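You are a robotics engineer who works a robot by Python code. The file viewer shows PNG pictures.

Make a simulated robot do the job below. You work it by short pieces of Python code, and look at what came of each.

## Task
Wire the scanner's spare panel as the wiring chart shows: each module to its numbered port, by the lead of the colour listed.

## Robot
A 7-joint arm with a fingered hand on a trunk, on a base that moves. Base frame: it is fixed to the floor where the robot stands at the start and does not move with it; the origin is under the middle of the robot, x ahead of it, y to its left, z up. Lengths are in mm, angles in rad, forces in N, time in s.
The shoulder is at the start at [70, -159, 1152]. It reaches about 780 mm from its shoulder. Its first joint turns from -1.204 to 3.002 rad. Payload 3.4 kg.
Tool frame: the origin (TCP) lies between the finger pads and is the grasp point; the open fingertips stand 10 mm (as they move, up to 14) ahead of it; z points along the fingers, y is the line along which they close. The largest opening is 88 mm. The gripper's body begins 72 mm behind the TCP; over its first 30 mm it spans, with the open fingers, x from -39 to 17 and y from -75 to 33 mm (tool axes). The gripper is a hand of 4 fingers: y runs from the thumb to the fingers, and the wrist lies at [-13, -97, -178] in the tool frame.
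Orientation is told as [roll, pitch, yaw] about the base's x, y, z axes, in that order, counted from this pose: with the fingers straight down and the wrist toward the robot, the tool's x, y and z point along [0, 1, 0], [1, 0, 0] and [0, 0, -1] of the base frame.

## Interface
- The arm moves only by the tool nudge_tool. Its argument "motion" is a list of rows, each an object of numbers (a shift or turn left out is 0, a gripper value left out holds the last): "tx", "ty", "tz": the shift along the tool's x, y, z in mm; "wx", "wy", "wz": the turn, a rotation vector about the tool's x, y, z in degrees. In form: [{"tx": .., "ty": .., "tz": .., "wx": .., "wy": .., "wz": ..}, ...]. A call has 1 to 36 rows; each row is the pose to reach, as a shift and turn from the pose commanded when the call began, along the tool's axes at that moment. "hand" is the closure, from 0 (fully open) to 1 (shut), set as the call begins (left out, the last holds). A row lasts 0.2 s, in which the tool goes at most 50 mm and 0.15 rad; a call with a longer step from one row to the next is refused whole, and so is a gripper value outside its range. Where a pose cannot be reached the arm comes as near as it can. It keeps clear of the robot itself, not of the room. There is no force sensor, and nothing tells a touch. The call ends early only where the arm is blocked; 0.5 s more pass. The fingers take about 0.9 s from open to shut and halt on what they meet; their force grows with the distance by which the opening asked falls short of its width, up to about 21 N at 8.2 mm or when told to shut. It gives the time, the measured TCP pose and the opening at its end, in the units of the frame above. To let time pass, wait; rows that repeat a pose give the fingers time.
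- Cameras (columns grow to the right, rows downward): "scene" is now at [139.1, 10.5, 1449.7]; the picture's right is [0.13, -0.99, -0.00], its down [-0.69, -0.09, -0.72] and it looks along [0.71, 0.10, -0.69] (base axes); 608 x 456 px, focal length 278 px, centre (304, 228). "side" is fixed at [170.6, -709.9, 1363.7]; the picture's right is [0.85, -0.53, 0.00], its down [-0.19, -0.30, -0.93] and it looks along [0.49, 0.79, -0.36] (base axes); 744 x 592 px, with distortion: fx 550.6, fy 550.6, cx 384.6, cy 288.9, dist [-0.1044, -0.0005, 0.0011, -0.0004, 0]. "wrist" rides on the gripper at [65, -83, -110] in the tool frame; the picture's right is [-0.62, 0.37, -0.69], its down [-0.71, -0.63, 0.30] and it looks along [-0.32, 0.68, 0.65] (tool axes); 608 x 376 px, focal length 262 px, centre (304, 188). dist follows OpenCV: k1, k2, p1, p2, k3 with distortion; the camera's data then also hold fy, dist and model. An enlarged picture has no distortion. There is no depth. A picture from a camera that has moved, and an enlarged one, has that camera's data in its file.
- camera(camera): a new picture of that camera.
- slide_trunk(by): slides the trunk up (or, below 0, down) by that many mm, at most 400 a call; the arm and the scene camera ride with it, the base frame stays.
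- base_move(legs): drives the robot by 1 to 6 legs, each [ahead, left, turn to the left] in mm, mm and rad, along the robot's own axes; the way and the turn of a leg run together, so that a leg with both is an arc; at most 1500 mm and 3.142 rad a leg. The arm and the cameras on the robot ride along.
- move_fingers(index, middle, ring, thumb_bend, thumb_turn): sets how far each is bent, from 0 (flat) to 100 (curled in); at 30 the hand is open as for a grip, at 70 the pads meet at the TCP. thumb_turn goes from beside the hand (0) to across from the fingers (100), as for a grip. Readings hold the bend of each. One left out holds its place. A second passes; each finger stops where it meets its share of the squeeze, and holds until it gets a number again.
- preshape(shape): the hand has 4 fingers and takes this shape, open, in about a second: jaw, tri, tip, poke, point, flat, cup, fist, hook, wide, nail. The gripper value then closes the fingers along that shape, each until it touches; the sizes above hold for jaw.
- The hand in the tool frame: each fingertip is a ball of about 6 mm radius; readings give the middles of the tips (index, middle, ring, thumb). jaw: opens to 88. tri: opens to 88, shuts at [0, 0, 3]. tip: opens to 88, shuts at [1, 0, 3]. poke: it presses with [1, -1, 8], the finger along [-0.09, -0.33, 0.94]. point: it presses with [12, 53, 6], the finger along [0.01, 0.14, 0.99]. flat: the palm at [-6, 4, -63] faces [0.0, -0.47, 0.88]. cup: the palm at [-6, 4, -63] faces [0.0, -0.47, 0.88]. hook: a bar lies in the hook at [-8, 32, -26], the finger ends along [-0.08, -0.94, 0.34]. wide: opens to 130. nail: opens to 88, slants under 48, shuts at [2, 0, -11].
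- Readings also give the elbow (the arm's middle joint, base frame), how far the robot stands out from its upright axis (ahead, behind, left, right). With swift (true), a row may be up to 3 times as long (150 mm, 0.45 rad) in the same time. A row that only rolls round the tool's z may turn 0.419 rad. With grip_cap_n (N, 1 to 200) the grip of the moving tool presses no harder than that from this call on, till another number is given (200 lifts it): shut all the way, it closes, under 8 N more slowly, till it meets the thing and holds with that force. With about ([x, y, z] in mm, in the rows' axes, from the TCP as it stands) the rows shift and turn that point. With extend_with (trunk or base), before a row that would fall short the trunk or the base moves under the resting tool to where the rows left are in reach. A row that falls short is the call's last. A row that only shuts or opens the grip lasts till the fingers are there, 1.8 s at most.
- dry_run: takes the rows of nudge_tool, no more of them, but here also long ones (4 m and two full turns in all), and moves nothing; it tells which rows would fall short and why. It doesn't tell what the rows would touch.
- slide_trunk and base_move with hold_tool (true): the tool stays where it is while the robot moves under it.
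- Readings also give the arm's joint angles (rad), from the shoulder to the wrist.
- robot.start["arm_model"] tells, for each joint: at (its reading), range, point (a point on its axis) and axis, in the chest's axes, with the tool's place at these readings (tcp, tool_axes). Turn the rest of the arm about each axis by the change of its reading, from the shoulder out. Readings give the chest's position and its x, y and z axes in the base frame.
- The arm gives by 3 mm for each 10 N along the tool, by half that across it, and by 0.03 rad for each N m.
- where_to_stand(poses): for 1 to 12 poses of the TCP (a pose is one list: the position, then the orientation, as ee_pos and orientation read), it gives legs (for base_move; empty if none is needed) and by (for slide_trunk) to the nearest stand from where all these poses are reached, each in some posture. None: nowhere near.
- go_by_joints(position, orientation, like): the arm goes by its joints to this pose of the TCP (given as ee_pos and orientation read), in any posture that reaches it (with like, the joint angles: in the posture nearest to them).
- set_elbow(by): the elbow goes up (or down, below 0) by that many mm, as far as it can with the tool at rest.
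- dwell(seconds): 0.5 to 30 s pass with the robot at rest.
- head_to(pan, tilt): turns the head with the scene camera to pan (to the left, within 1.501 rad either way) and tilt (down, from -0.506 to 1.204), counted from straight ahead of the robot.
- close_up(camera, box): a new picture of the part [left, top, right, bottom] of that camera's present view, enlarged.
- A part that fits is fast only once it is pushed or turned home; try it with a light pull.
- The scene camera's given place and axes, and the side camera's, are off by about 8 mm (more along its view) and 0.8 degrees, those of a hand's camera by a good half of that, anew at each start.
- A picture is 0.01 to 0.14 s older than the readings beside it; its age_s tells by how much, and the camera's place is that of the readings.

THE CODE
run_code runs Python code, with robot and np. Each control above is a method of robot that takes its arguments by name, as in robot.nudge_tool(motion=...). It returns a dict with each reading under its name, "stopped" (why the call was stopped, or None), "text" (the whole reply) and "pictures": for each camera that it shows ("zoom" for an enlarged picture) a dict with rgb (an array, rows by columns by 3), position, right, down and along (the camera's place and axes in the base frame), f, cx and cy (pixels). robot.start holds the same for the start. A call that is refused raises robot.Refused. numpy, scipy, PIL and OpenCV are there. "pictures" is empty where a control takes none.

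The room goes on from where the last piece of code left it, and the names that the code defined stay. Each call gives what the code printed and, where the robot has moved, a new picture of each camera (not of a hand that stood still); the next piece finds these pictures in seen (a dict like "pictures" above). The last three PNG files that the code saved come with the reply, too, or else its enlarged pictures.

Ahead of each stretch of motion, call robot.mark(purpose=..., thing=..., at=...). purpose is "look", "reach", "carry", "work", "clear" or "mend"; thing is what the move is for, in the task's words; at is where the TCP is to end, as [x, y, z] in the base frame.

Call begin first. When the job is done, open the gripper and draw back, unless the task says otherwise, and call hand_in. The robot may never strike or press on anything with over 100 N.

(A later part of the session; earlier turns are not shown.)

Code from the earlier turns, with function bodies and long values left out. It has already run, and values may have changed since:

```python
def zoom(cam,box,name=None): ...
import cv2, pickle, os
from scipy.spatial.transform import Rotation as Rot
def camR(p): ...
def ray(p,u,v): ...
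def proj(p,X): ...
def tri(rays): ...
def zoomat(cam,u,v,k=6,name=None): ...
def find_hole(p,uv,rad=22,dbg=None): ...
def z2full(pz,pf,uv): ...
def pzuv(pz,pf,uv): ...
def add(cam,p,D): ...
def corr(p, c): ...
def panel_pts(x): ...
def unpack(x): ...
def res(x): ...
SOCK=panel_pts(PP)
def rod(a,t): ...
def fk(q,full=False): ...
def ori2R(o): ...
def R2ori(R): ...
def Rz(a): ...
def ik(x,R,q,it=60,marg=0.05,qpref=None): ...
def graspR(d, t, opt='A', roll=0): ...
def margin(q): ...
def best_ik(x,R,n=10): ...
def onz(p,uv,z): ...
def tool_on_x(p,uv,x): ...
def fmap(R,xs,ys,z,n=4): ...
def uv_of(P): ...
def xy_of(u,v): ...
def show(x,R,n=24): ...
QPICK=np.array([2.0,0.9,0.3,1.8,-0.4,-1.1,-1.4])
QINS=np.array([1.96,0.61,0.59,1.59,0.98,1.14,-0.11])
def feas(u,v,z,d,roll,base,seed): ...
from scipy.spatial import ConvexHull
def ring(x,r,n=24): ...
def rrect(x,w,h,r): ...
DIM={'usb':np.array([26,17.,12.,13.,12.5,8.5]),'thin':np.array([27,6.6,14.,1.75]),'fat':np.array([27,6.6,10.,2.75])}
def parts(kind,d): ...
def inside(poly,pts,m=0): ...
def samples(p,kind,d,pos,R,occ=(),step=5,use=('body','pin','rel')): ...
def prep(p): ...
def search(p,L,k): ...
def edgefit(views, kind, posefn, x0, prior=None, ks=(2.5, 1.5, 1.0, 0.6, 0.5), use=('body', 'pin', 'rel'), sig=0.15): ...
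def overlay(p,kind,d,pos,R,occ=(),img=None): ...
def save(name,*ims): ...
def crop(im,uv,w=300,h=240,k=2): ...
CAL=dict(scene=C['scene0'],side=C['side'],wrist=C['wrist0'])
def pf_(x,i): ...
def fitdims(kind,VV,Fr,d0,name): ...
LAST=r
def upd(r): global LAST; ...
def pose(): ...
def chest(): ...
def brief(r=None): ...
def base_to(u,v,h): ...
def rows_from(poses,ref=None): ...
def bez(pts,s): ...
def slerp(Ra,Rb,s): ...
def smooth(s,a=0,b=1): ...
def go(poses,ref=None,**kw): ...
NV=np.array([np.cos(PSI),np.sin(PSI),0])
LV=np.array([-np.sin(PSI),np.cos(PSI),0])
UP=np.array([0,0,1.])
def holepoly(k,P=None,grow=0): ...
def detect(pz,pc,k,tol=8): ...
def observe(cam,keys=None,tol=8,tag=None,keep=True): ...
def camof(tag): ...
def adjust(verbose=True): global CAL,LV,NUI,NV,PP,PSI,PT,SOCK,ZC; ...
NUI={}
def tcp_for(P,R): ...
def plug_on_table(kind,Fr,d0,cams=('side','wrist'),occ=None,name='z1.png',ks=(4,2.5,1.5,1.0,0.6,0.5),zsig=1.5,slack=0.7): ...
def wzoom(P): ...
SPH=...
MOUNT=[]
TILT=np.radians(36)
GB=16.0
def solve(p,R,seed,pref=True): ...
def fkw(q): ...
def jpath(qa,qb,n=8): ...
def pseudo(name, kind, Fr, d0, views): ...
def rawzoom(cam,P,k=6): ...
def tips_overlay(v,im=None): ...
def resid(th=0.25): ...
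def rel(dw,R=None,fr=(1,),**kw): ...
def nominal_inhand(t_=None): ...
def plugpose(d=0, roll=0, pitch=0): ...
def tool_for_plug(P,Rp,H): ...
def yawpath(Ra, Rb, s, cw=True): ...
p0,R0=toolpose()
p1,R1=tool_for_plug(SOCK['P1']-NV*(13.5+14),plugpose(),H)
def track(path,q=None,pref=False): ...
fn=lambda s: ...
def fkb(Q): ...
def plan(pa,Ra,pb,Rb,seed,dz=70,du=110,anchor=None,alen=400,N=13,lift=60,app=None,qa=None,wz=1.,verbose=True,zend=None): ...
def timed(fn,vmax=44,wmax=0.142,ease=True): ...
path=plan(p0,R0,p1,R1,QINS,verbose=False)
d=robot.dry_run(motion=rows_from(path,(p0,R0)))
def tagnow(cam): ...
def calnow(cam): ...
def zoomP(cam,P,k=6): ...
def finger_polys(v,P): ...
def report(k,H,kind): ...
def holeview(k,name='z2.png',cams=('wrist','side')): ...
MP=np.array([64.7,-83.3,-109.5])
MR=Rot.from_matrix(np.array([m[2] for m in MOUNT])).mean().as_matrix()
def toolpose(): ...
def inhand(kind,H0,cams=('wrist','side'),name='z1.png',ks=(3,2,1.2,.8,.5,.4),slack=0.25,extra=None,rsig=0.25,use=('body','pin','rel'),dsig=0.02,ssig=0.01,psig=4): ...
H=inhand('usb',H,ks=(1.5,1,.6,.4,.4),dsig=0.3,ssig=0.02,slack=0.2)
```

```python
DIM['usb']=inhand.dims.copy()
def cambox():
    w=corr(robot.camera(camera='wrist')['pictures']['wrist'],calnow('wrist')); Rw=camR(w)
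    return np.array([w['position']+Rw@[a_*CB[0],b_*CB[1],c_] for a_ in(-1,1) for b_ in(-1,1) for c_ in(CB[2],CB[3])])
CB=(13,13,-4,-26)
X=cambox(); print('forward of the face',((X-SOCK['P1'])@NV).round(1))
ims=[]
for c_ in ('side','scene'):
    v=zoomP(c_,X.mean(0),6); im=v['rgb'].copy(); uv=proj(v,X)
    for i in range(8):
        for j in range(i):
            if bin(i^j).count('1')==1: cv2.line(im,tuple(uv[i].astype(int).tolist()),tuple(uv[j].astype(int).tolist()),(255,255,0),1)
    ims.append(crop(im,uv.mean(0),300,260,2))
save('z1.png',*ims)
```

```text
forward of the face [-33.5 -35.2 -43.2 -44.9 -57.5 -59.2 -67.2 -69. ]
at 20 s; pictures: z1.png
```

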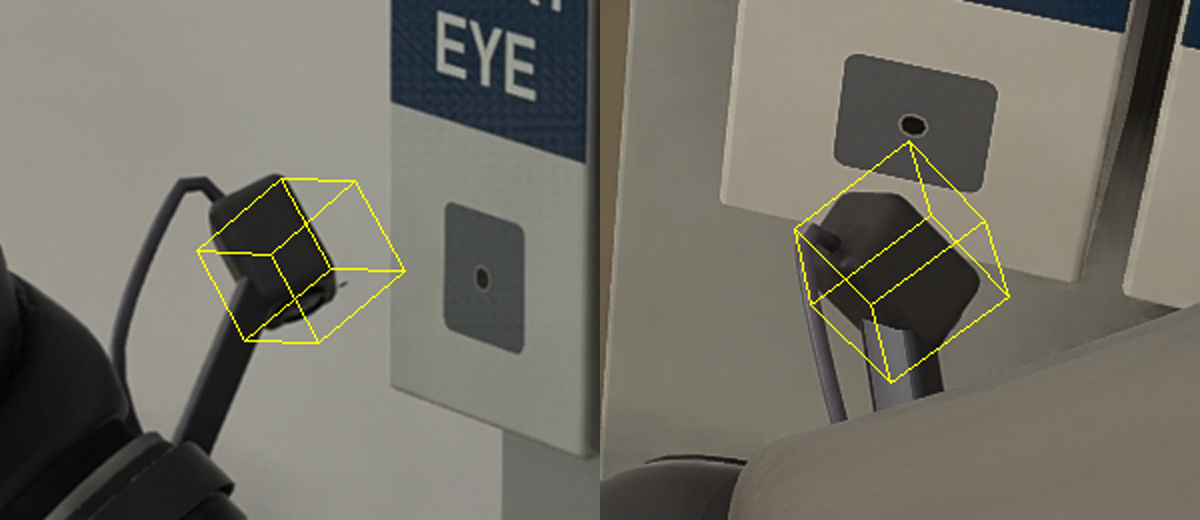

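```python
def LS(kind): return DIM[kind][3 if kind=='usb' else 2]
def align(k,H,kind,gap=3,pitch=0,roll=None,off=(0,0),n=3,**kw):
    p0,R0=toolpose(); Rp0=R0@H[1]; B=plugpose()
    if roll is None: yv=B.T@Rp0[:,1]; roll=0 if kind=='usb' else np.arctan2(yv[2],yv[1])
    Rp=plugpose(0,roll,-np.radians(pitch)); tip=SOCK[k]-NV*gap+LV*off[0]+UP*off[1]
    p1,R1=tool_for_plug(tip-LS(kind)*Rp[:,0],Rp,H); th=H[0]+LS(kind)*H[1][:,0]; t0_=p0+R0@th; e=B.T@(tip-t0_)
    path=[]
    for s in np.arange(1,n+1)/n:
        s2=smooth(s,-.25,1); s3=min(1,s*1.5); R=slerp(R0,R1,s3); path.append((t0_+B@(e*[s2,s3,s3])-R@th,R))
    return go(path,ref=(p0,R0),**kw)
robot.mark(purpose='carry',thing='blue lead to port 1',at=(SOCK['P1']-NV*34+[0,0,4]).tolist())
align('P1',H,'usb',gap=3,pitch=3)
g=observe('wrist',tol=4); adjust(False); print(NUI[tagnow('wrist')])
H=inhand('usb',H,ks=(1.5,1,.6,.4,.4)); e=report('P1',H,'usb'); holeview('P1')
```

```text
t 21.1 pos [861.4, 311.2, 902.8] ori [0.567, -0.033, -1.557] gap 11.4 q [1.984, -0.054, 0.469, 1.377, 1.693, 1.278, 0.068] elbow [620.9, 239.8, 1239.7] chest [264.3, 278.6, 1150.7] tips [0.6, 10.4, 2.1] [0.6, -12.0, 1.8]  ["joints allow a turn about the tool's z of: [3.84, -4.189]"]
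   err [0.92 0.53 0.97] [0.17 0.08 0.14]
wrist21.1 saw ['P1']
[ 0.094  0.251 -0.007 -0.     0.    -0.   ]
inhand [13.96 -2.57 11.95] roll,pitch,yaw [ 1.1 -6.6  2.9] index,thumb in plug [-17.1 -12.1   2.3] [-16.1  10.3   2.1] slack [-0.51  0.07] sd [0.09 0.13 0.19] [1.1 0.2 0.2] rms 0.62 158 dims [25.65 14.73 11.48 12.88 11.71  8.01]
tip from socket (in,left,up) [-3.15 -1.07 -0.45] face [-16.06  -1.11  -1.16] yaw left 0.1 pitch up 3.1 roll -0.7
at 21 s; pictures: scene, wrist, side, z1.png, z2.png
```

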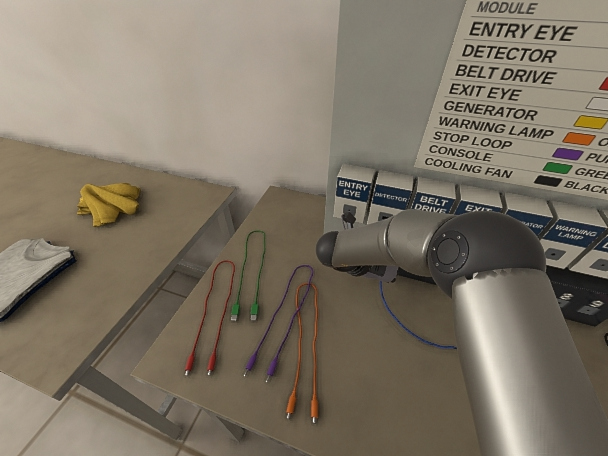

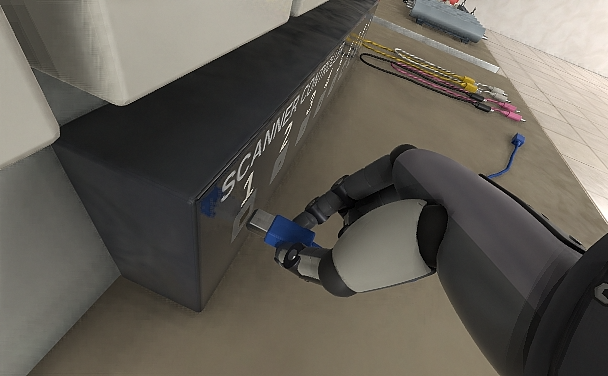

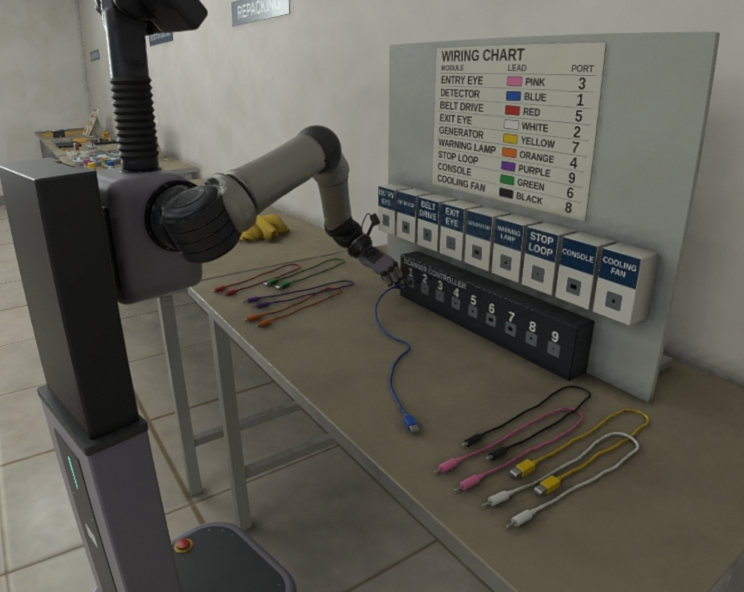

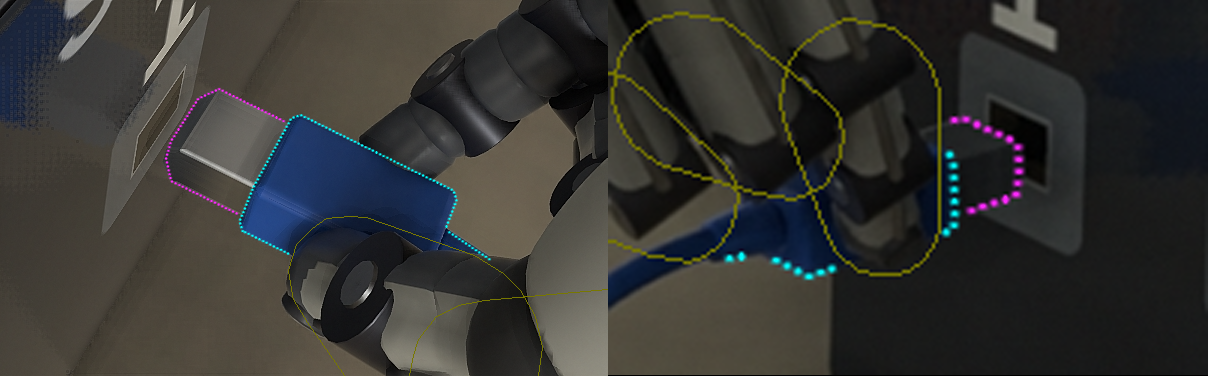

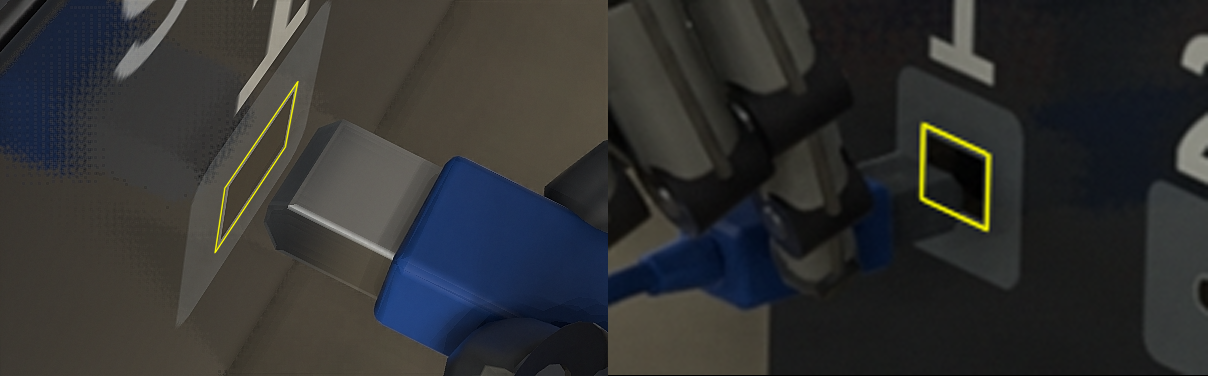

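```python
def push(k,H,kind,extra=1.5,e=None,step=4.0,**kw):
    p0,R0=toolpose(); B=plugpose(); Rp=R0@H[1]; L=LS(kind)
    tip=B.T@(p0+R0@H[0]+L*Rp[:,0]-SOCK[k]); e=tip if e is None else np.array(e); dv=B.T@Rp[:,0]
    arm=L+GB; tot=-e[0]+L+extra; xs=[max(min(-e[0]-1.2,tot),0)]
    n=int(np.ceil((tot-xs[0])/step)); xs+=list(xs[0]+(tot-xs[0])*np.arange(1,n+1)/n); rows=[]
    for x in xs:
        f=np.clip((x+e[0]-1.5)/(L-3),0,1); s=R0.T@B@np.array([x,-e[1]+f*arm*dv[1],-e[2]+f*arm*dv[2]])
        rows.append(dict(tx=float(s[0]),ty=float(s[1]),tz=float(s[2])))
    r=upd(robot.nudge_tool(motion=rows,**kw)); brief(); p,R=toolpose(); print('asked',(B.T@R0@s).round(2),'went',(B.T@(p-p0)).round(2),np.degrees(B.T@Rot.from_matrix(R@R0.T).as_rotvec()).round(2))
robot.mark(purpose='work',thing='blue lead into port 1',at=(SOCK['P1']-NV*18+[0,0,4]).tolist())
push('P1',H,'usb',e=(-3.15,-1.2,-0.65))
H2=inhand('usb',H,ks=(2.5,1.5,1,.6,.4,.4),use=('body','rel')); e=report('P1',H2,'usb'); holeview('P1')
```

```text
t 22.7 pos [874.8, 313.3, 905.0] ori [0.564, -0.033, -1.559] gap 11.4 q [1.953, -0.056, 0.471, 1.292, 1.7, 1.286, 0.005] elbow [622.8, 241.4, 1233.6] chest [262.8, 277.9, 1152.2] tips [0.6, 10.4, 2.1] [0.9, -10.3, 1.2]  ["joints allow a turn about the tool's z of: [3.84, -4.712]"]
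asked [17.58  1.27  2.23] went [13.94  2.17  3.33] [-0.13  0.27 -0.23]
inhand [11.28 -1.9  12.26] roll,pitch,yaw [ 2.6 -1.6  3.7] index,thumb in plug [-15.3 -11.2   2.9] [-14.2   9.5   2.8] slack [-0.57  0.22] sd [0.16 0.18 0.26] [1.8 0.6 0.4] rms 0.50 91 dims [25.68 14.75 11.49 12.89 11.73  8.02]
tip from socket (in,left,up) [ 8.66  0.5  -0.04] face [-4.26  0.37  0.42] yaw left 0.6 pitch up -2.0 roll 0.8
at 23 s; pictures: scene, wrist, side, z1.png, z2.png
```

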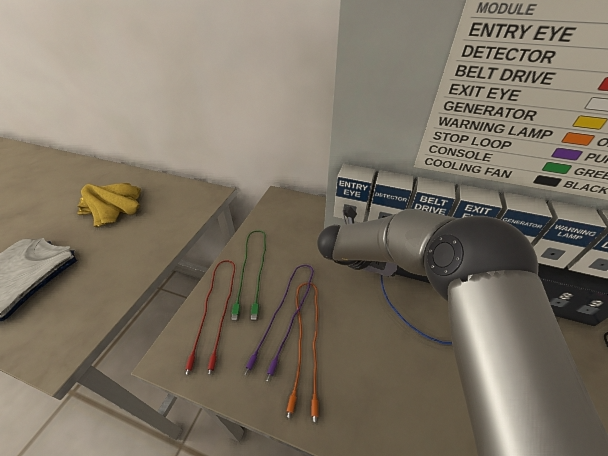

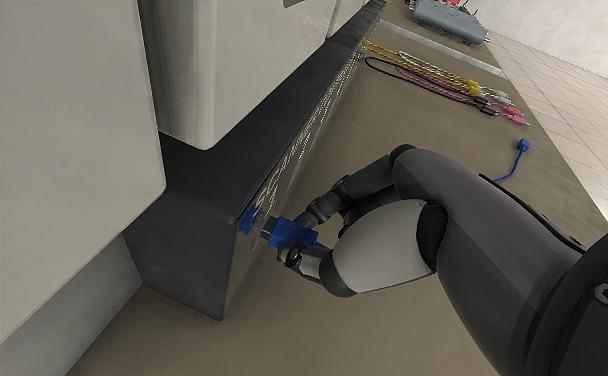

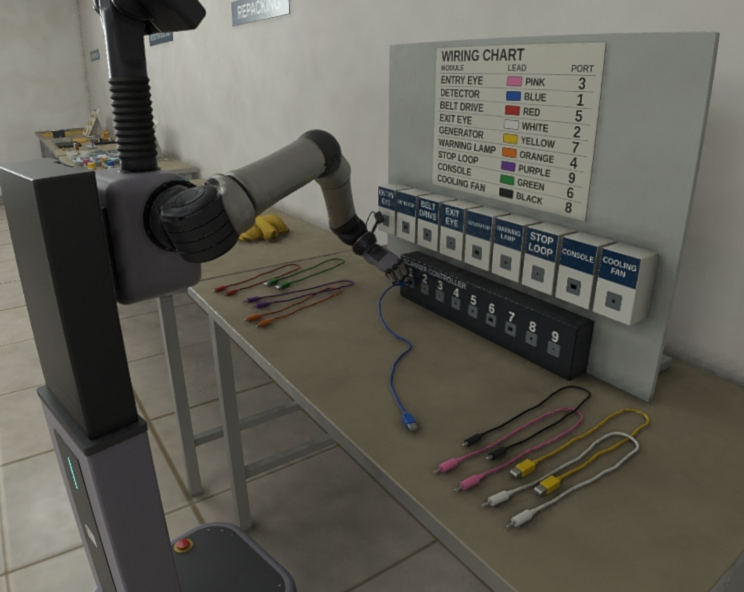

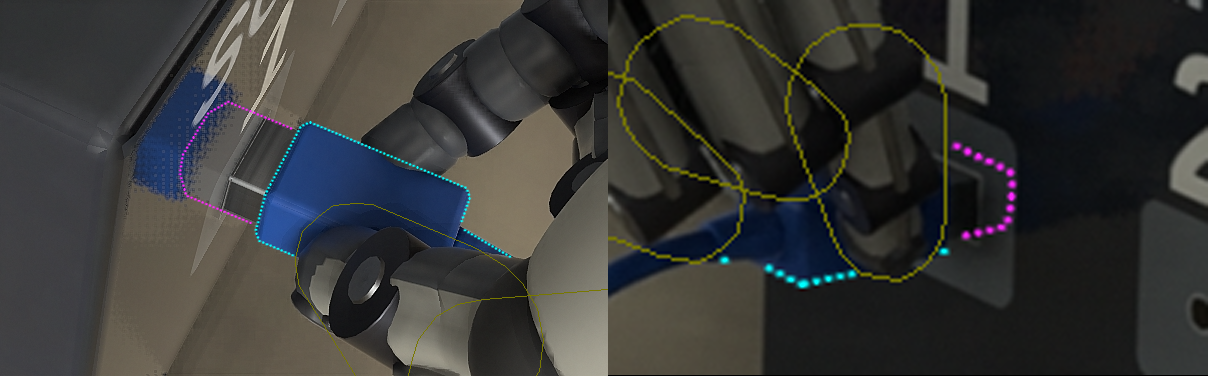

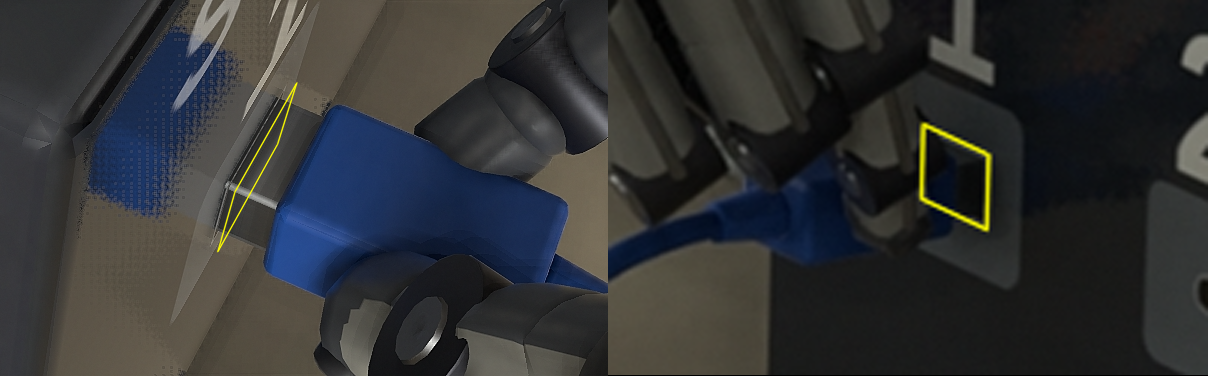

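```python
X=cambox(); print('camera box forward',((X-SOCK['P1'])@NV).max().round(1))
p0,R0=toolpose(); B=plugpose()
rel(B@[4.5,-0.5,-1.0],fr=(0.5,1))
p,R=toolpose(); print('went',(B.T@(p-p0)).round(2))
H3=inhand('usb',H2,ks=(2.5,1.5,1,.6,.4,.4),use=('body','rel')); e=report('P1',H3,'usb'); holeview('P1')
X=cambox(); print('camera box forward',((X-SOCK['P1'])@NV).max().round(1))
```

```text
camera box forward 0.6
t 23.6 pos [877.5, 310.9, 904.8] ori [0.563, -0.037, -1.558] gap 10.4 q [1.943, -0.054, 0.471, 1.271, 1.702, 1.288, -0.009] elbow [625.1, 240.6, 1231.5] chest [262.4, 278.4, 1152.0] tips [1.2, 11.0, 2.8] [-0.8, -10.5, 1.4]  ["joints allow a turn about the tool's z of: [3.84, -4.712]"]
went [ 1.29 -0.66  0.72]
inhand [ 9.89 -1.49 12.49] roll,pitch,yaw [ 0.5 -2.4  6.9] index,thumb in plug [-14.  -10.9   3.4] [-13.9  10.8   3.2] slack [0.01 0.03] sd [0.16 0.19 0.27] [1.8 0.6 0.4] rms 0.36 89 dims [25.83 14.83 11.55 12.96 11.79  8.07]
tip from socket (in,left,up) [ 8.85  0.18 -0.13] face [-4.05 -0.69  0.2 ] yaw left 3.8 pitch up -1.5 roll -1.3
camera box forward 2.0
at 24 s; pictures: scene, wrist, side, z1.png, z2.png
```

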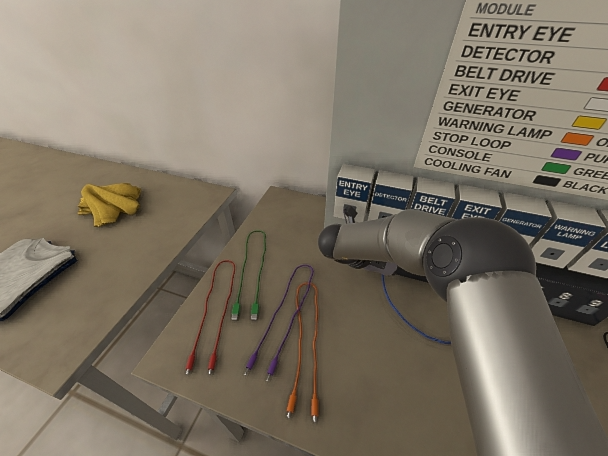

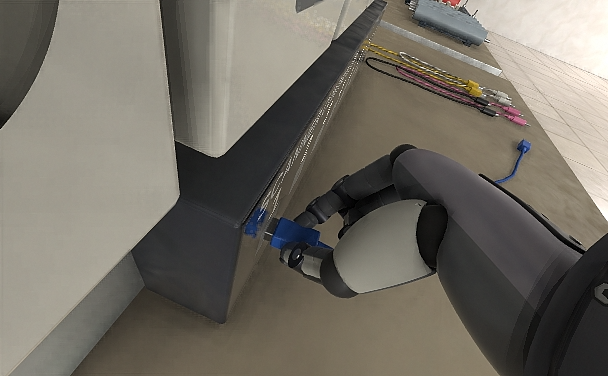

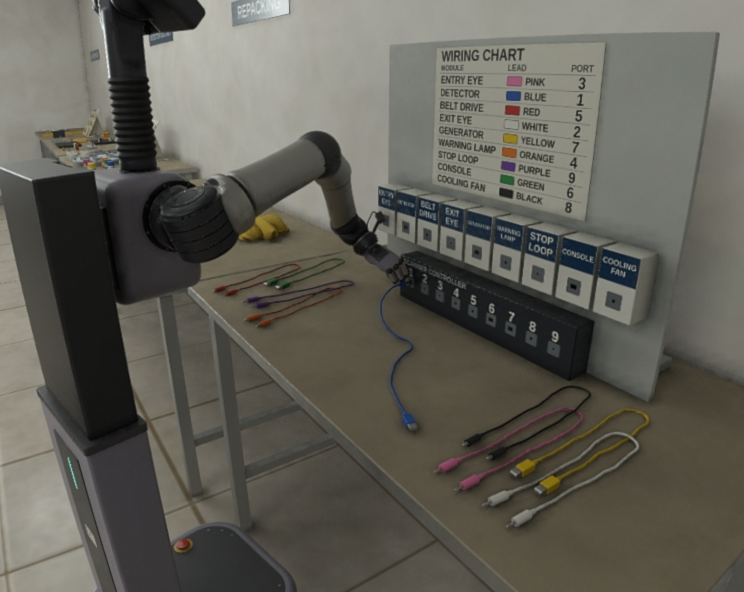

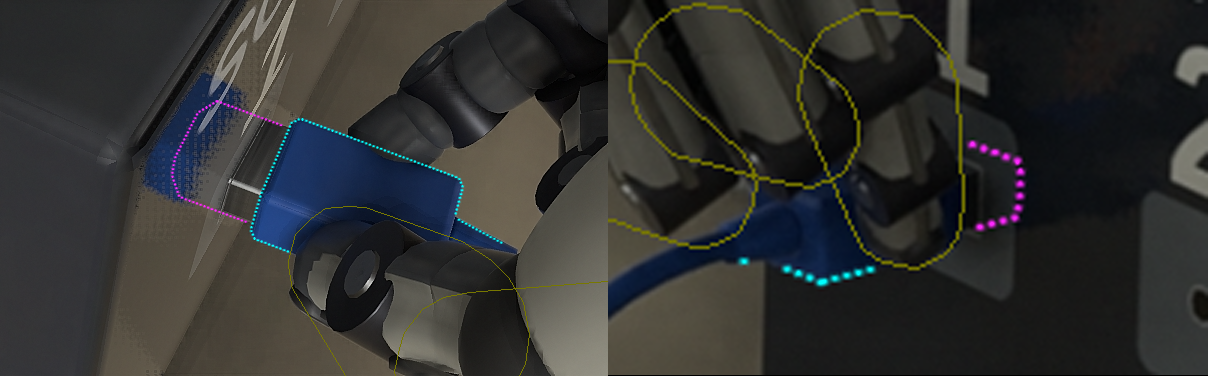

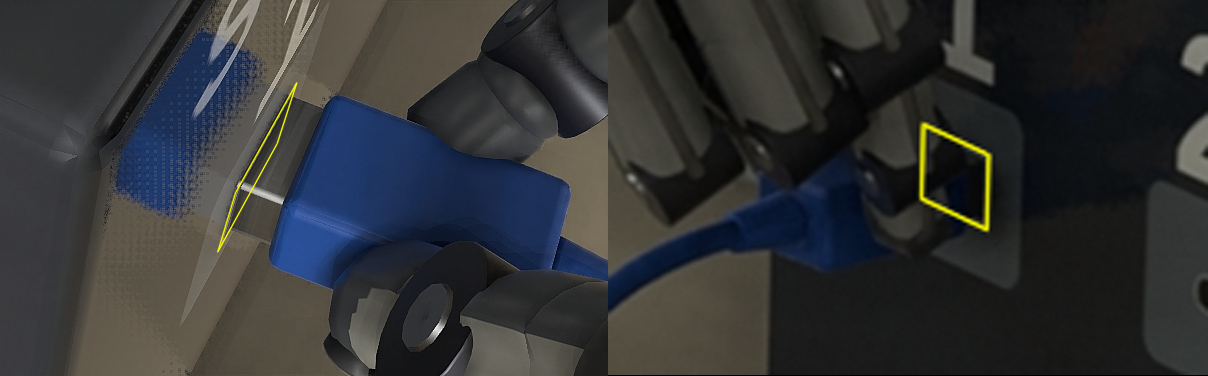

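```python
p0,R0=toolpose()
robot.mark(purpose='work',thing='blue lead in port 1, light pull',at=(p0-NV*2).tolist())
rel(B@[-8.7,2.0,2.0],fr=(0.6,1))
p,R=toolpose(); print('went',(B.T@(p-p0)).round(2))
H4=inhand('usb',H3,ks=(2.5,1.5,1,.6,.4,.4),use=('body','rel')); e=report('P1',H4,'usb'); holeview('P1')
```

```text
t 24.4 pos [875.0, 314.0, 903.7] ori [0.565, -0.034, -1.557] gap 10.1 q [1.957, -0.056, 0.473, 1.299, 1.7, 1.29, 0.012] elbow [623.8, 245.0, 1235.6] chest [264.7, 278.9, 1151.1] tips [1.2, 11.0, 2.8] [0.8, -10.1, 1.6]  ["joints allow a turn about the tool's z of: [3.84, -4.538]"]
went [-1.28 -0.06  0.78]
inhand [12.1  -1.13 13.29] roll,pitch,yaw [ 2.9 -2.3  4.2] index,thumb in plug [-15.7 -10.9   3.3] [-15.2  10.3   3. ] slack [-1.26  0.5 ] sd [0.14 0.17 0.24] [1.6 0.5 0.4] rms 0.77 100 dims [25.81 14.82 11.55 12.96 11.79  8.06]
tip from socket (in,left,up) [ 9.88 -0.88  1.26] face [-3.04 -1.16  1.54] yaw left 1.2 pitch up -1.3 roll 1.0
at 24 s; pictures: scene, wrist, side, z1.png, z2.png
```

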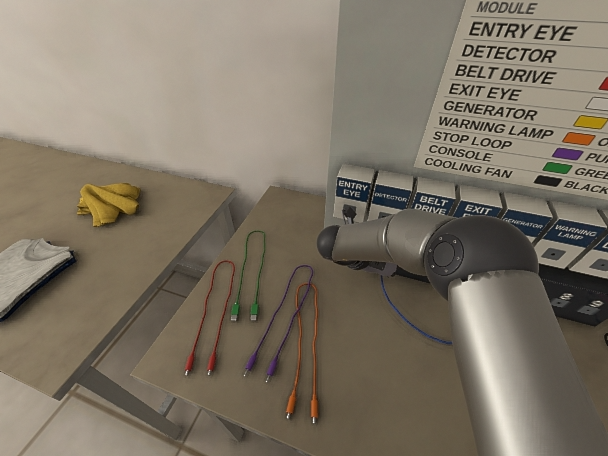

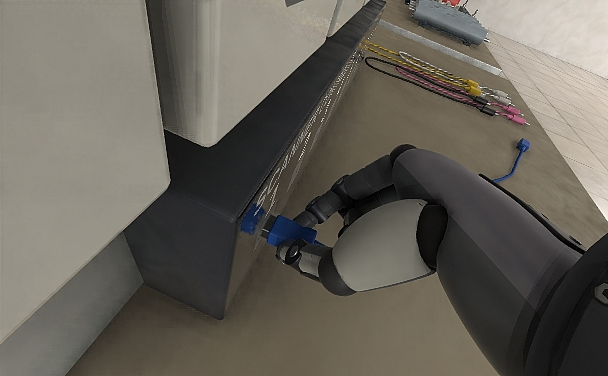

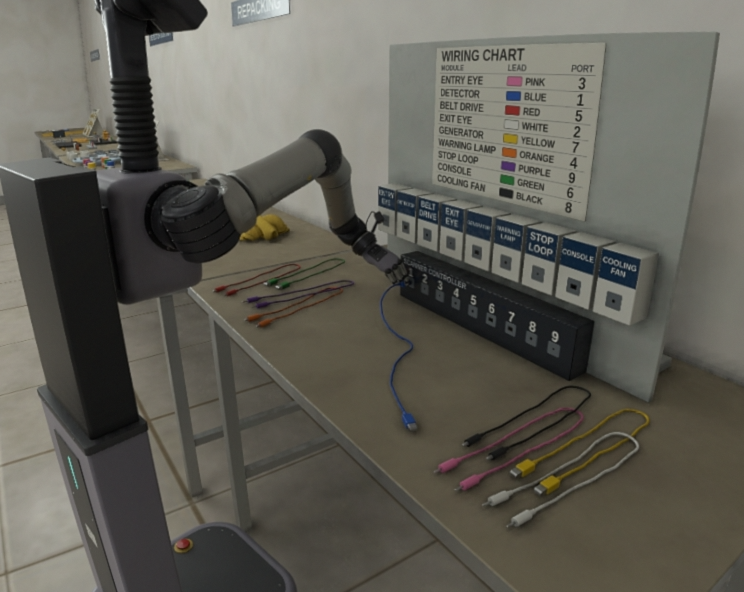

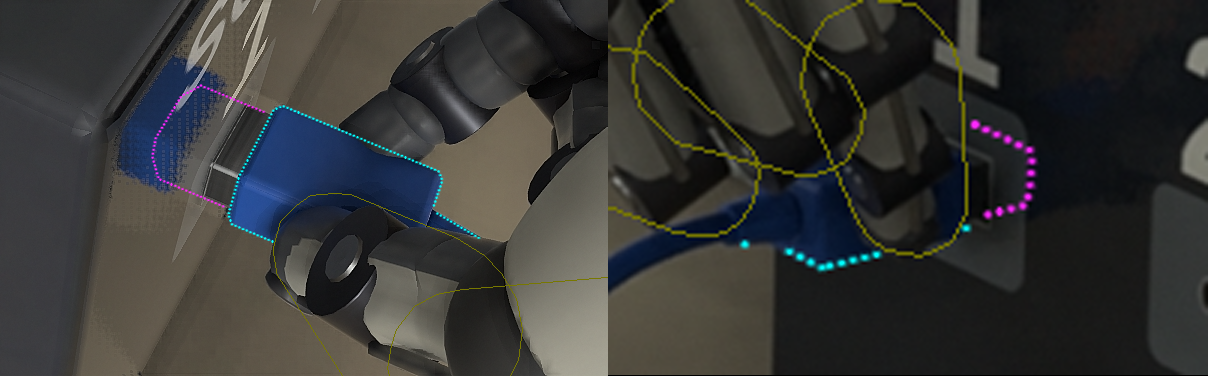

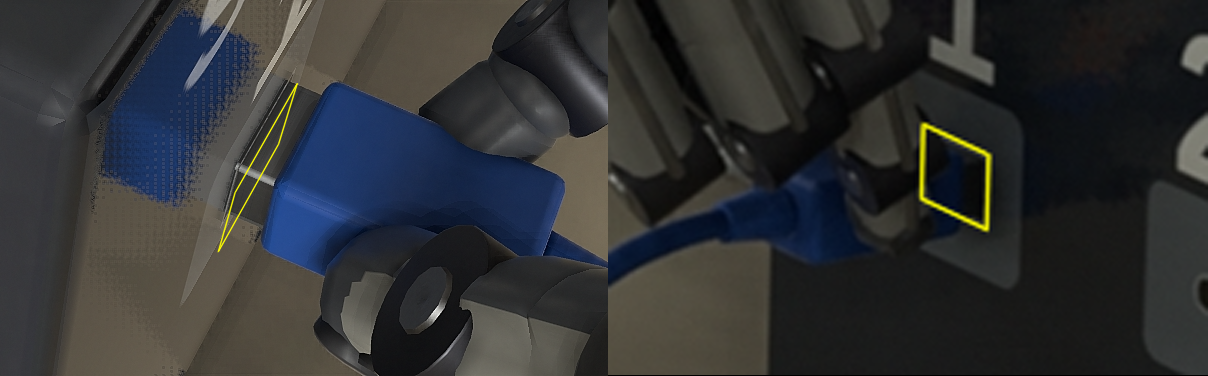

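```python
p0,R0=toolpose(); s0=zoomP('side',SOCK['P1']-NV*15,6); w0=zoomat('wrist',275,228,6)
rel(B@[-2.2,0,0],fr=(1,))
s1=zoomP('side',SOCK['P1']-NV*15,6); w1=zoomat('wrist',275,228,6)
save('z1.png',w0['rgb'],w1['rgb']); uv=proj(s0,SOCK['P1']-NV*15); save('z2.png',crop(s0['rgb'],uv,200,125,3),crop(s1['rgb'],uv,200,125,3))
```

```text
t 25.0 pos [874.0, 313.0, 905.3] ori [0.567, -0.035, -1.556] gap 10.0 q [1.962, -0.058, 0.475, 1.307, 1.698, 1.288, 0.019] elbow [622.8, 239.6, 1235.9] chest [265.0, 277.2, 1151.4] tips [1.2, 11.0, 2.8] [1.9, -10.3, 1.7]  ["joints allow a turn about the tool's z of: [3.84, -4.538]"]
at 25 s; pictures: scene, wrist, side, z1.png, z2.png
```

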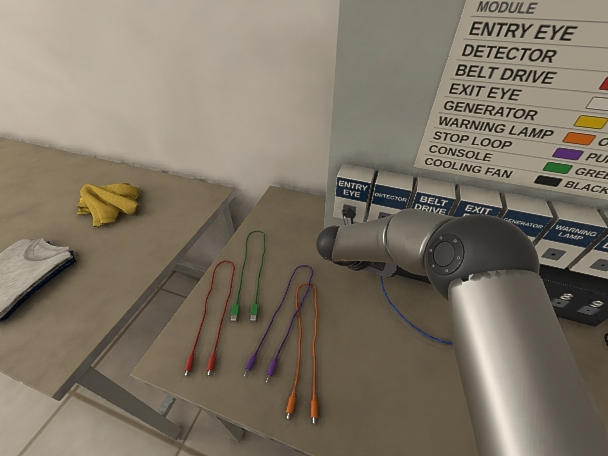

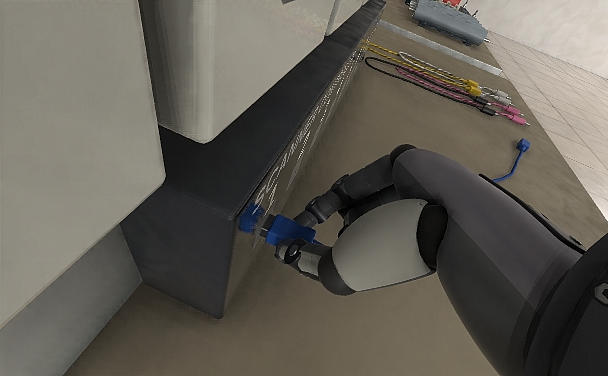

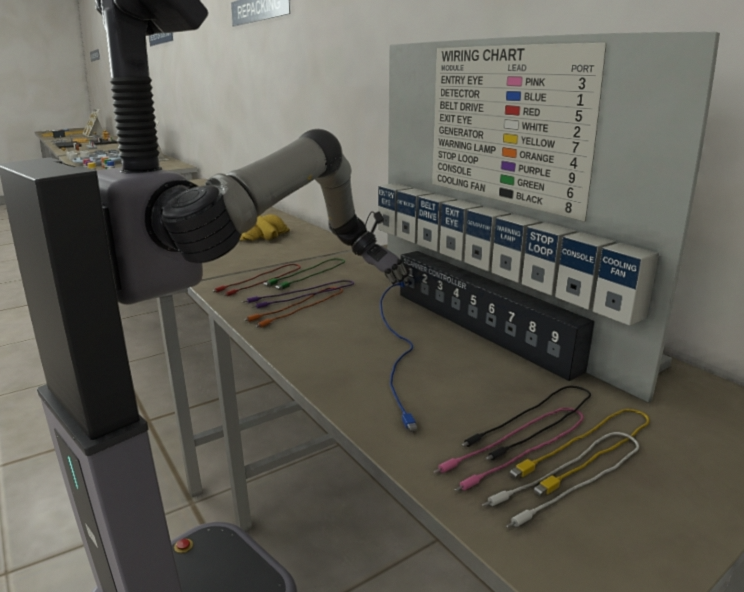

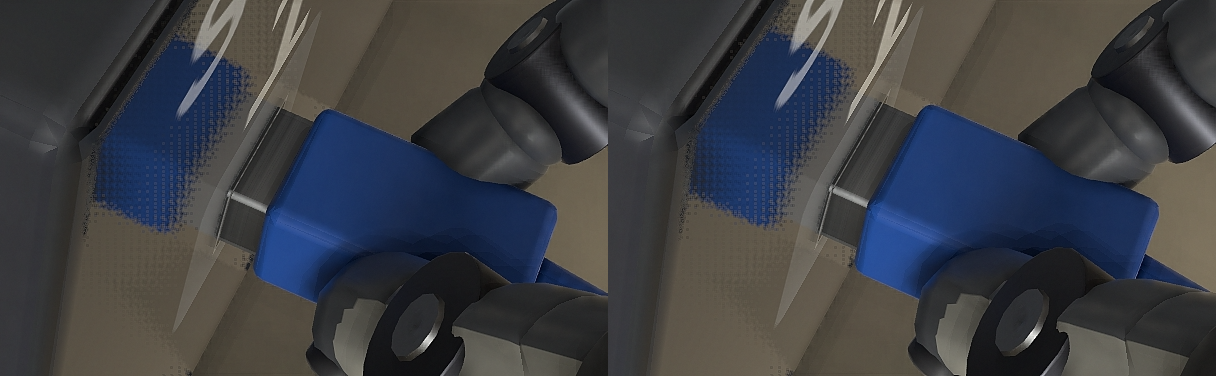

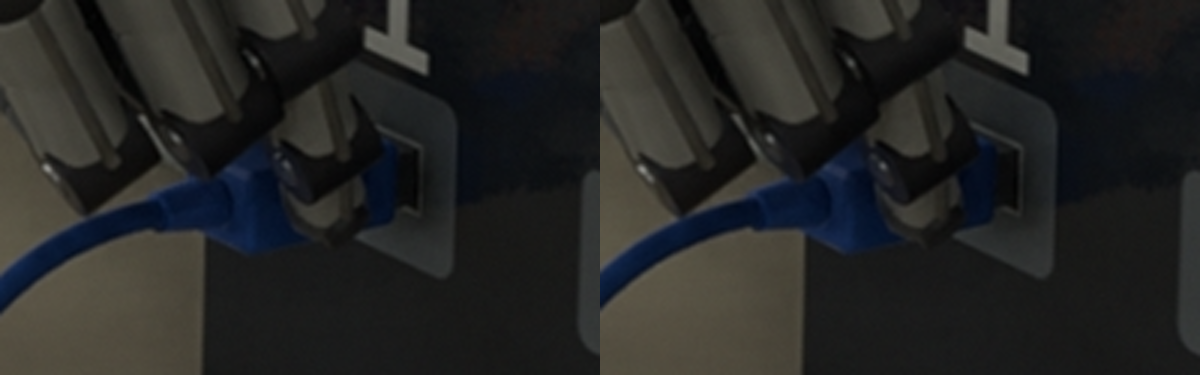

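```python
def side_pt(uv,z=None): return onz(corr(robot.camera(camera='side')['pictures']['side'],CAL['side']),uv,ZC if z is None else z)
def peek(P,cams=('side',),name='z1.png',k=6):
    global PK
    PK={c_:zoomP(c_,P,k) for c_ in cams}; save(name,*[v['rgb'] for v in PK.values()])
peek(side_pt((410,423)),('side','wrist'))
```

```text
at 25 s; pictures: z1.png
```

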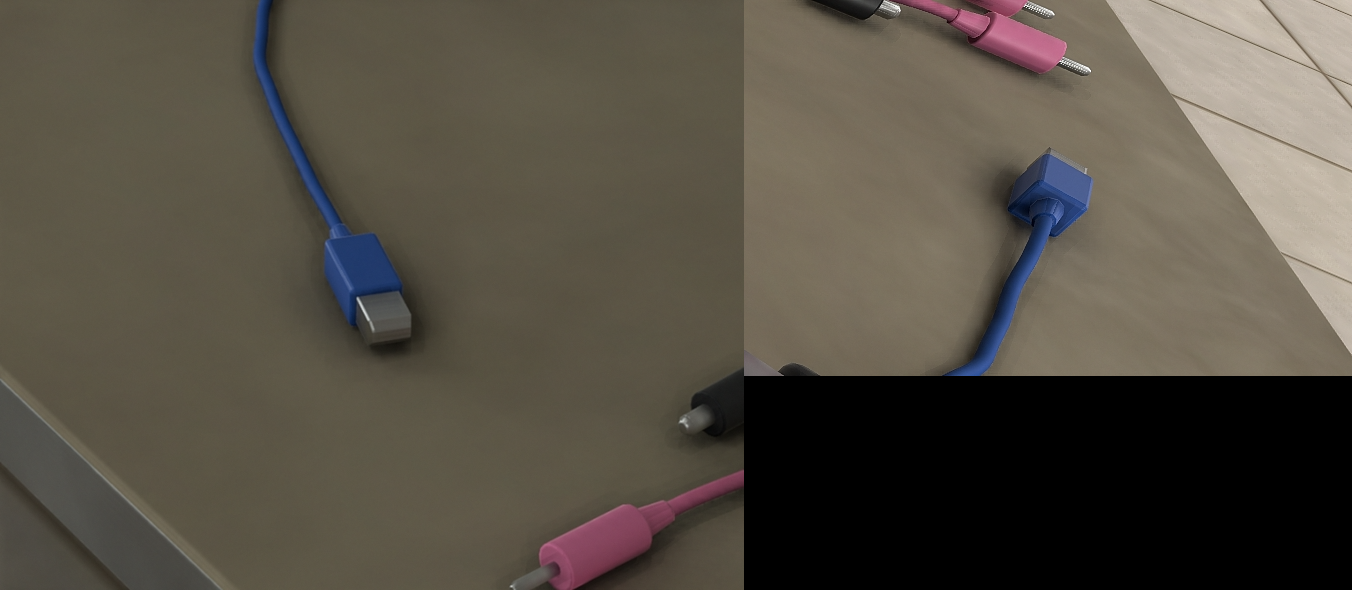

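```python
def from_peek(cam,front,rear):
    F=onz(PK[cam],front,ZC); Rr=onz(PK[cam],rear,ZC); return F,np.arctan2(*(F-Rr)[1::-1])
def plug_on_table(kind,Fr,d0,cams=('side',),name='z1.png',ks=(3,2,1.2,.8,.5,.4),zsig=0.3,slack=0.8,mask=True,use=('body','pin','rel'),extra=None):
    Fr=np.array(Fr); V=[zoomP(c_,Fr-10*Rz(d0)[:,0],k=6 if c_!='wrist' else wzoom(Fr)) for c_ in cams]
    near=np.linalg.norm(toolpose()[0]-Fr)<90
    V=[(v,(finger_polys(v,Fr) if mask and near else [])+(extra(v) if extra else [])) for v in V]; n=len(V)
    def pf_(x,i): return x[:3]+([0,0,0] if i==0 else (x[5+2*(i-1)]*V[i][0]['right']+x[6+2*(i-1)]*V[i][0]['down'])),Rz(x[3]),DIM[kind]*(1+x[4])
    x,sd,rms,m=edgefit(V,kind,pf_,np.r_[Fr,d0,0,np.zeros(2*(n-1))],prior=lambda x:np.r_[x[5:]/slack,(x[2]-ZC)/zsig,x[4]/.01],ks=ks,use=use)
    print('plug',x[:3].round(2),'uv',uv_of(x).round(),'deg %.1f'%np.degrees(x[3]),'scale %.3f'%x[4],'slack',x[5:].round(2),'sd',sd[:4].round(2),'rms %.2f'%rms,m)
    ims=[]
    for i,(v,oc) in enumerate(V):
        pos,Rr,dd=pf_(x,i); im=overlay(v,kind,dd,pos,Rr,occ=oc)
        ims.append(im if cams[i]=='wrist' else crop(im,proj(v,x[:3]-10*Rz(x[3])[:,0]),300,188,2))
    save(name,*ims); return x[:3],x[3]
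Fr,dA=plug_on_table('usb',*from_peek('side',(380,308),(338,228)))
def set_tilt(deg):
    global TILT; TILT=np.radians(deg)
def pick_pose(Fr,d,h):
    Rg=graspR(d,TILT,'B'); G=Fr-GB*Rz(d)[:,0]; G[2]=ZC+h; return tcp_for(G,Rg),Rg
set_tilt(38)
p0,R0=toolpose(); pa=p0-NV*22+UP*10; p1,R1=pick_pose(Fr,dA,24)
path=[(p0+NV*1.5,R0),(p0+NV*1.5+UP*.3,R0),(p0-NV*7+UP*4,R0),(pa,R0)]
pl=plan(pa,R0,p1,R1,QPICK); print(plan.q[::25].round(2)); print(len(path)+len(pl))
```

```text
plug [ 596.78 -124.19  855.62] uv [-325. -202.] deg -107.2 scale -0.005 slack [] sd [0.25 0.36 0.3  0.  ] rms 0.86 83
rows 36 cost 23.2 q end [ 2.14  0.4  -0.52  1.72 -0.42 -1.09 -2.71] min margin 0.25
   0 [-55. 217.] 917.0 dir [ 0.99  0.03 -0.12] clear z 51 u 15 
   4 [-177.  196.] 948.0 dir [ 0.88  0.28 -0.39] clear z 77 u 140 
   8 [-180.  155.] 952.0 dir [ 0.53  0.53 -0.66] clear z 72 u 155 
   12 [-156.  101.] 954.0 dir [ 0.05  0.61 -0.79] clear z 70 u 116 
   16 [-170.   39.] 956.0 dir [-0.43  0.46 -0.78] clear z 72 u 117 
   20 [-209.  -26.] 962.0 dir [-0.77  0.12 -0.62] clear z 83 u 151 
   24 [-255.  -91.] 967.0 dir [-0.89 -0.29 -0.37] clear z 97 u 157 
   28 [-295. -148.] 958.0 dir [-0.76 -0.65 -0.08] clear z 93 u 145 
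   32 [-315. -181.] 910.0 dir [-0.43 -0.9   0.03] clear z 45 u 135 
   35 [-319. -185.] 882.0 dir [-0.3  -0.96  0.  ] clear z 16 u 135 
[[ 2.04 -0.05  0.49  1.44  1.71  1.3   0.08]
 [ 2.38 -0.1   0.55  2.06  1.73  1.31 -0.09]
 [ 2.56 -0.11  0.4   2.24  1.6   0.97 -0.48]
 [ 2.66 -0.09  0.09  2.26  1.37  0.5  -0.93]
 [ 2.68 -0.05 -0.24  2.23  1.06 -0.01 -1.36]
 [ 2.66  0.02 -0.51  2.14  0.69 -0.46 -1.75]
 [ 2.59  0.12 -0.67  2.    0.31 -0.81 -2.11]
 [ 2.43  0.24 -0.69  1.86 -0.07 -1.03 -2.43]
 [ 2.14  0.4  -0.52  1.72 -0.42 -1.09 -2.71]]
40
at 25 s; pictures: z1.png
```

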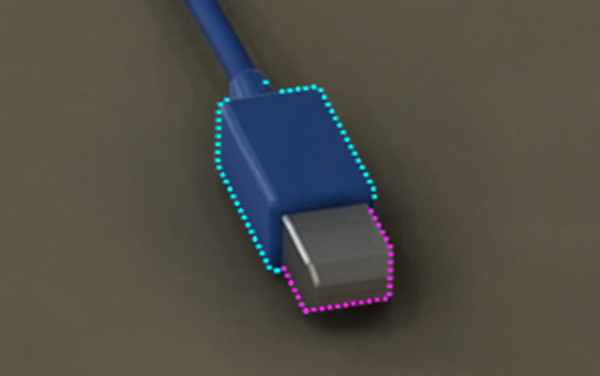

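```python
def release(hand=0.63,back=38,up=16,unload=1.5,what=''):
    p0,R0=toolpose(); upv=-R0@np.array([-np.sin(TILT),0,np.cos(TILT)]); upv-=NV*(upv@NV); upv/=np.linalg.norm(upv)
    path=[(p0+NV*unload,R0),(p0+NV*unload,R0),(p0-NV*back*.15+upv*up*.25,R0),(p0-NV*back*.55+upv*up*.7,R0),(p0-NV*back+upv*up,R0)]
    robot.mark(purpose='clear',thing=what,at=path[-1][0].tolist()); go(path,ref=(p0,R0),hand=hand)
release(what='blue lead, plugged into port 1')
def seated(k,kind,depth,cams=('side','wrist'),name='z2.png'):
    V=[zoomP(c_,SOCK[k]-NV*18,6 if c_!='wrist' else 4) for c_ in cams]; B=plugpose(); n=len(V)
    V=[(v,finger_polys(v,SOCK[k]) if np.linalg.norm(toolpose()[0]-SOCK[k])<120 else []) for v in V]
    def pf_(x,i): return SOCK[k]+NV*(x[0]-LS(kind))+x[3+2*i]*V[i][0]['right']+x[4+2*i]*V[i][0]['down'],B@Rot.from_rotvec([0,x[1],x[2]]).as_matrix(),DIM[kind]
    sl=np.repeat([0.12 if c_=='side' else 1.2 for c_ in cams],2)
    x,sd,rms,m=edgefit(V,kind,pf_,np.r_[depth,0,0,np.zeros(2*n)],prior=lambda x:np.r_[x[1:3]/.05,x[3:]/sl],ks=(3,2,1.2,.7,.5),use=('body','rel'))
    print('seated',k,'depth %.2f gap %.2f'%(x[0],LS(kind)-x[0]),'pitch,yaw',np.degrees(x[1:3]).round(1),'slack',x[3:].round(2),'rms %.2f'%rms,m)
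    ims=[]
    for i,(v,oc) in enumerate(V):
        pos,Rr,dd=pf_(x,i); im=overlay(v,kind,dd,pos,Rr,occ=oc); ims.append(im if cams[i]=='wrist' else crop(im,proj(v,SOCK[k]-NV*18),200,125,3))
    save(name,*ims)
seated('P1','usb',9)
```

```text
t 26.5 pos [835.0, 313.2, 921.7] ori [0.569, -0.033, -1.556] gap 31.9 q [2.079, -0.044, 0.506, 1.522, 1.707, 1.306, 0.134] elbow [612.7, 235.7, 1264.9] chest [264.1, 278.9, 1151.9] tips [0.0, 21.8, 4.1] [0.7, -22.3, 2.1]  ["joints allow a turn about the tool's z of: [3.665, -4.014]"]
   err [0.38 2.94 1.07] [ 0.16 -0.25  0.17]
seated P1 depth 8.77 gap 4.16 pitch,yaw [ 1.7 -0.8] slack [-0.11 -0.48  0.43 -1.16] rms 0.74 153
at 27 s; pictures: scene, wrist, side, z2.png
```

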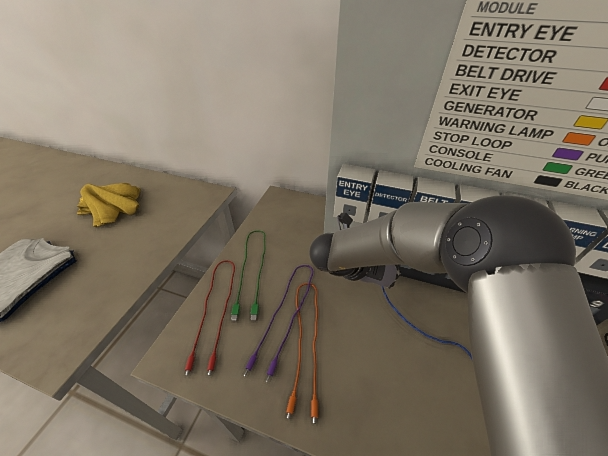

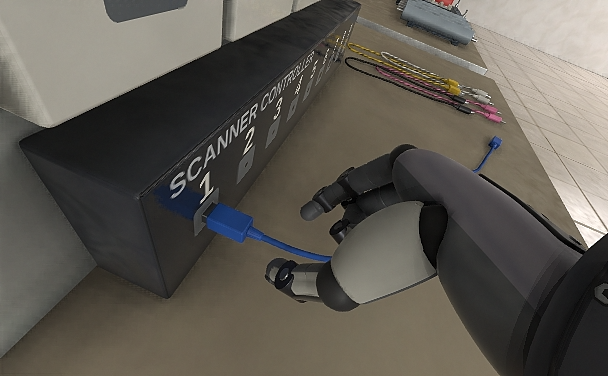

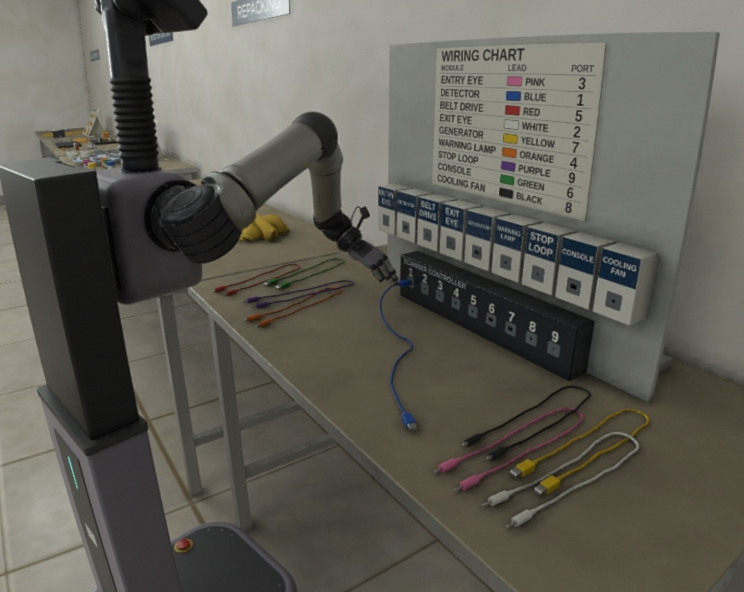

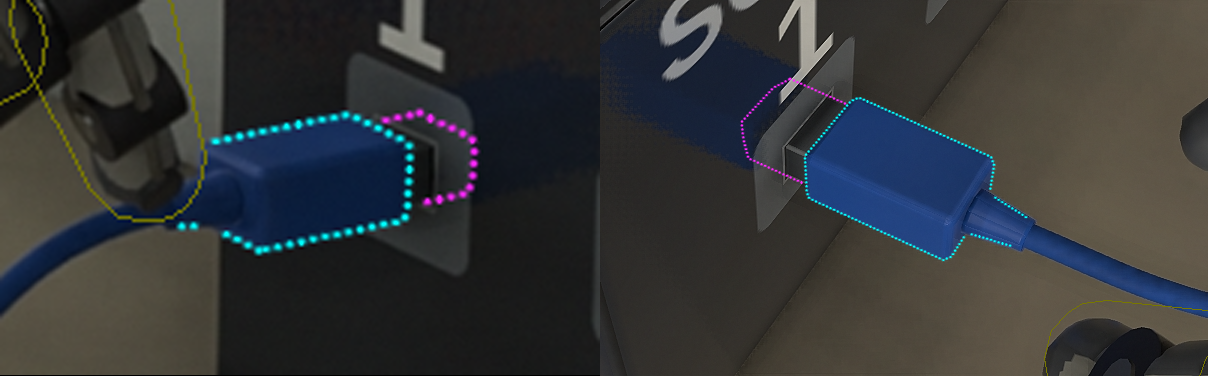

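```python
def travel(p1,R1,seed,purpose,thing,hand=None,**kw):
    p0,R0=toolpose(); path=plan(p0,R0,p1,R1,seed,**kw)
    d=robot.dry_run(motion=rows_from(path[:36],(p0,R0)))
    if 'every row' not in d['text'] or len(path)>36: print('NOT MOVED',len(path),d['text']); travel.path=path; return False
    robot.mark(purpose=purpose,thing=thing,at=np.array(p1).tolist())
    go(path,ref=(p0,R0),**({} if hand is None else dict(hand=hand))); return True
Fr,dA=plug_on_table('usb',Fr,dA,ks=(1.5,1,.6,.4))
p1,R1=pick_pose(Fr,dA,24)
if travel(p1,R1,QPICK,'reach','blue lead, second plug'):
    Fr,dA=plug_on_table('usb',Fr,dA,cams=('wrist','side'),zsig=1.5,slack=1.0)
```

```text
plug [ 596.93 -123.18  855.62] uv [-325. -201.] deg -107.3 scale -0.004 slack [] sd [0.25 0.36 0.3  0.  ] rms 0.85 83
rows 35 cost 17.3 q end [ 2.18  0.47 -0.48  1.71 -0.51 -1.13 -2.64] min margin 0.26
   0 [-71. 218.] 924.0 dir [ 0.99  0.03 -0.11] clear z 57 u 31 
   4 [-162.  202.] 942.0 dir [ 0.85  0.38 -0.38] clear z 71 u 126 
   8 [-161.  163.] 947.0 dir [ 0.46  0.68 -0.58] clear z 70 u 137 
   12 [-160.  110.] 950.0 dir [-0.06  0.74 -0.67] clear z 70 u 114 
   16 [-186.   45.] 954.0 dir [-0.55  0.53 -0.64] clear z 74 u 126 
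   20 [-228.  -25.] 963.0 dir [-0.86  0.14 -0.49] clear z 89 u 155 
   24 [-270.  -95.] 968.0 dir [-0.92 -0.32 -0.24] clear z 102 u 145 
   28 [-303. -154.] 954.0 dir [-0.72 -0.7   0.  ] clear z 88 u 135 
   32 [-317. -182.] 896.0 dir [-0.36 -0.93  0.02] clear z 30 u 133 
   34 [-318. -184.] 882.0 dir [-0.3  -0.95  0.  ] clear z 16 u 135 
NOT MOVED 35 would fall short: row 19, 20, 21, 22, 23, 24, 25, 26, 27, 28, 29, 30, 31, 32, 33, 34, 35 (row 19: joint 7 at its end (1 is at the shoulder); short by 7.0 mm and 0.052 rad; another posture of the arm reaches the last pose; with extend_with the robot looks for a place from which the rows are in reach)
fingertips at the last pose, as now bent (base frame): [[580.0, -99.0, 878.0], [614.0, -75.0, 908.0], [622.0, -62.0, 905.0], [623.0, -112.0, 880.0]]
at 27 s; pictures: scene, wrist, side, z1.png
```

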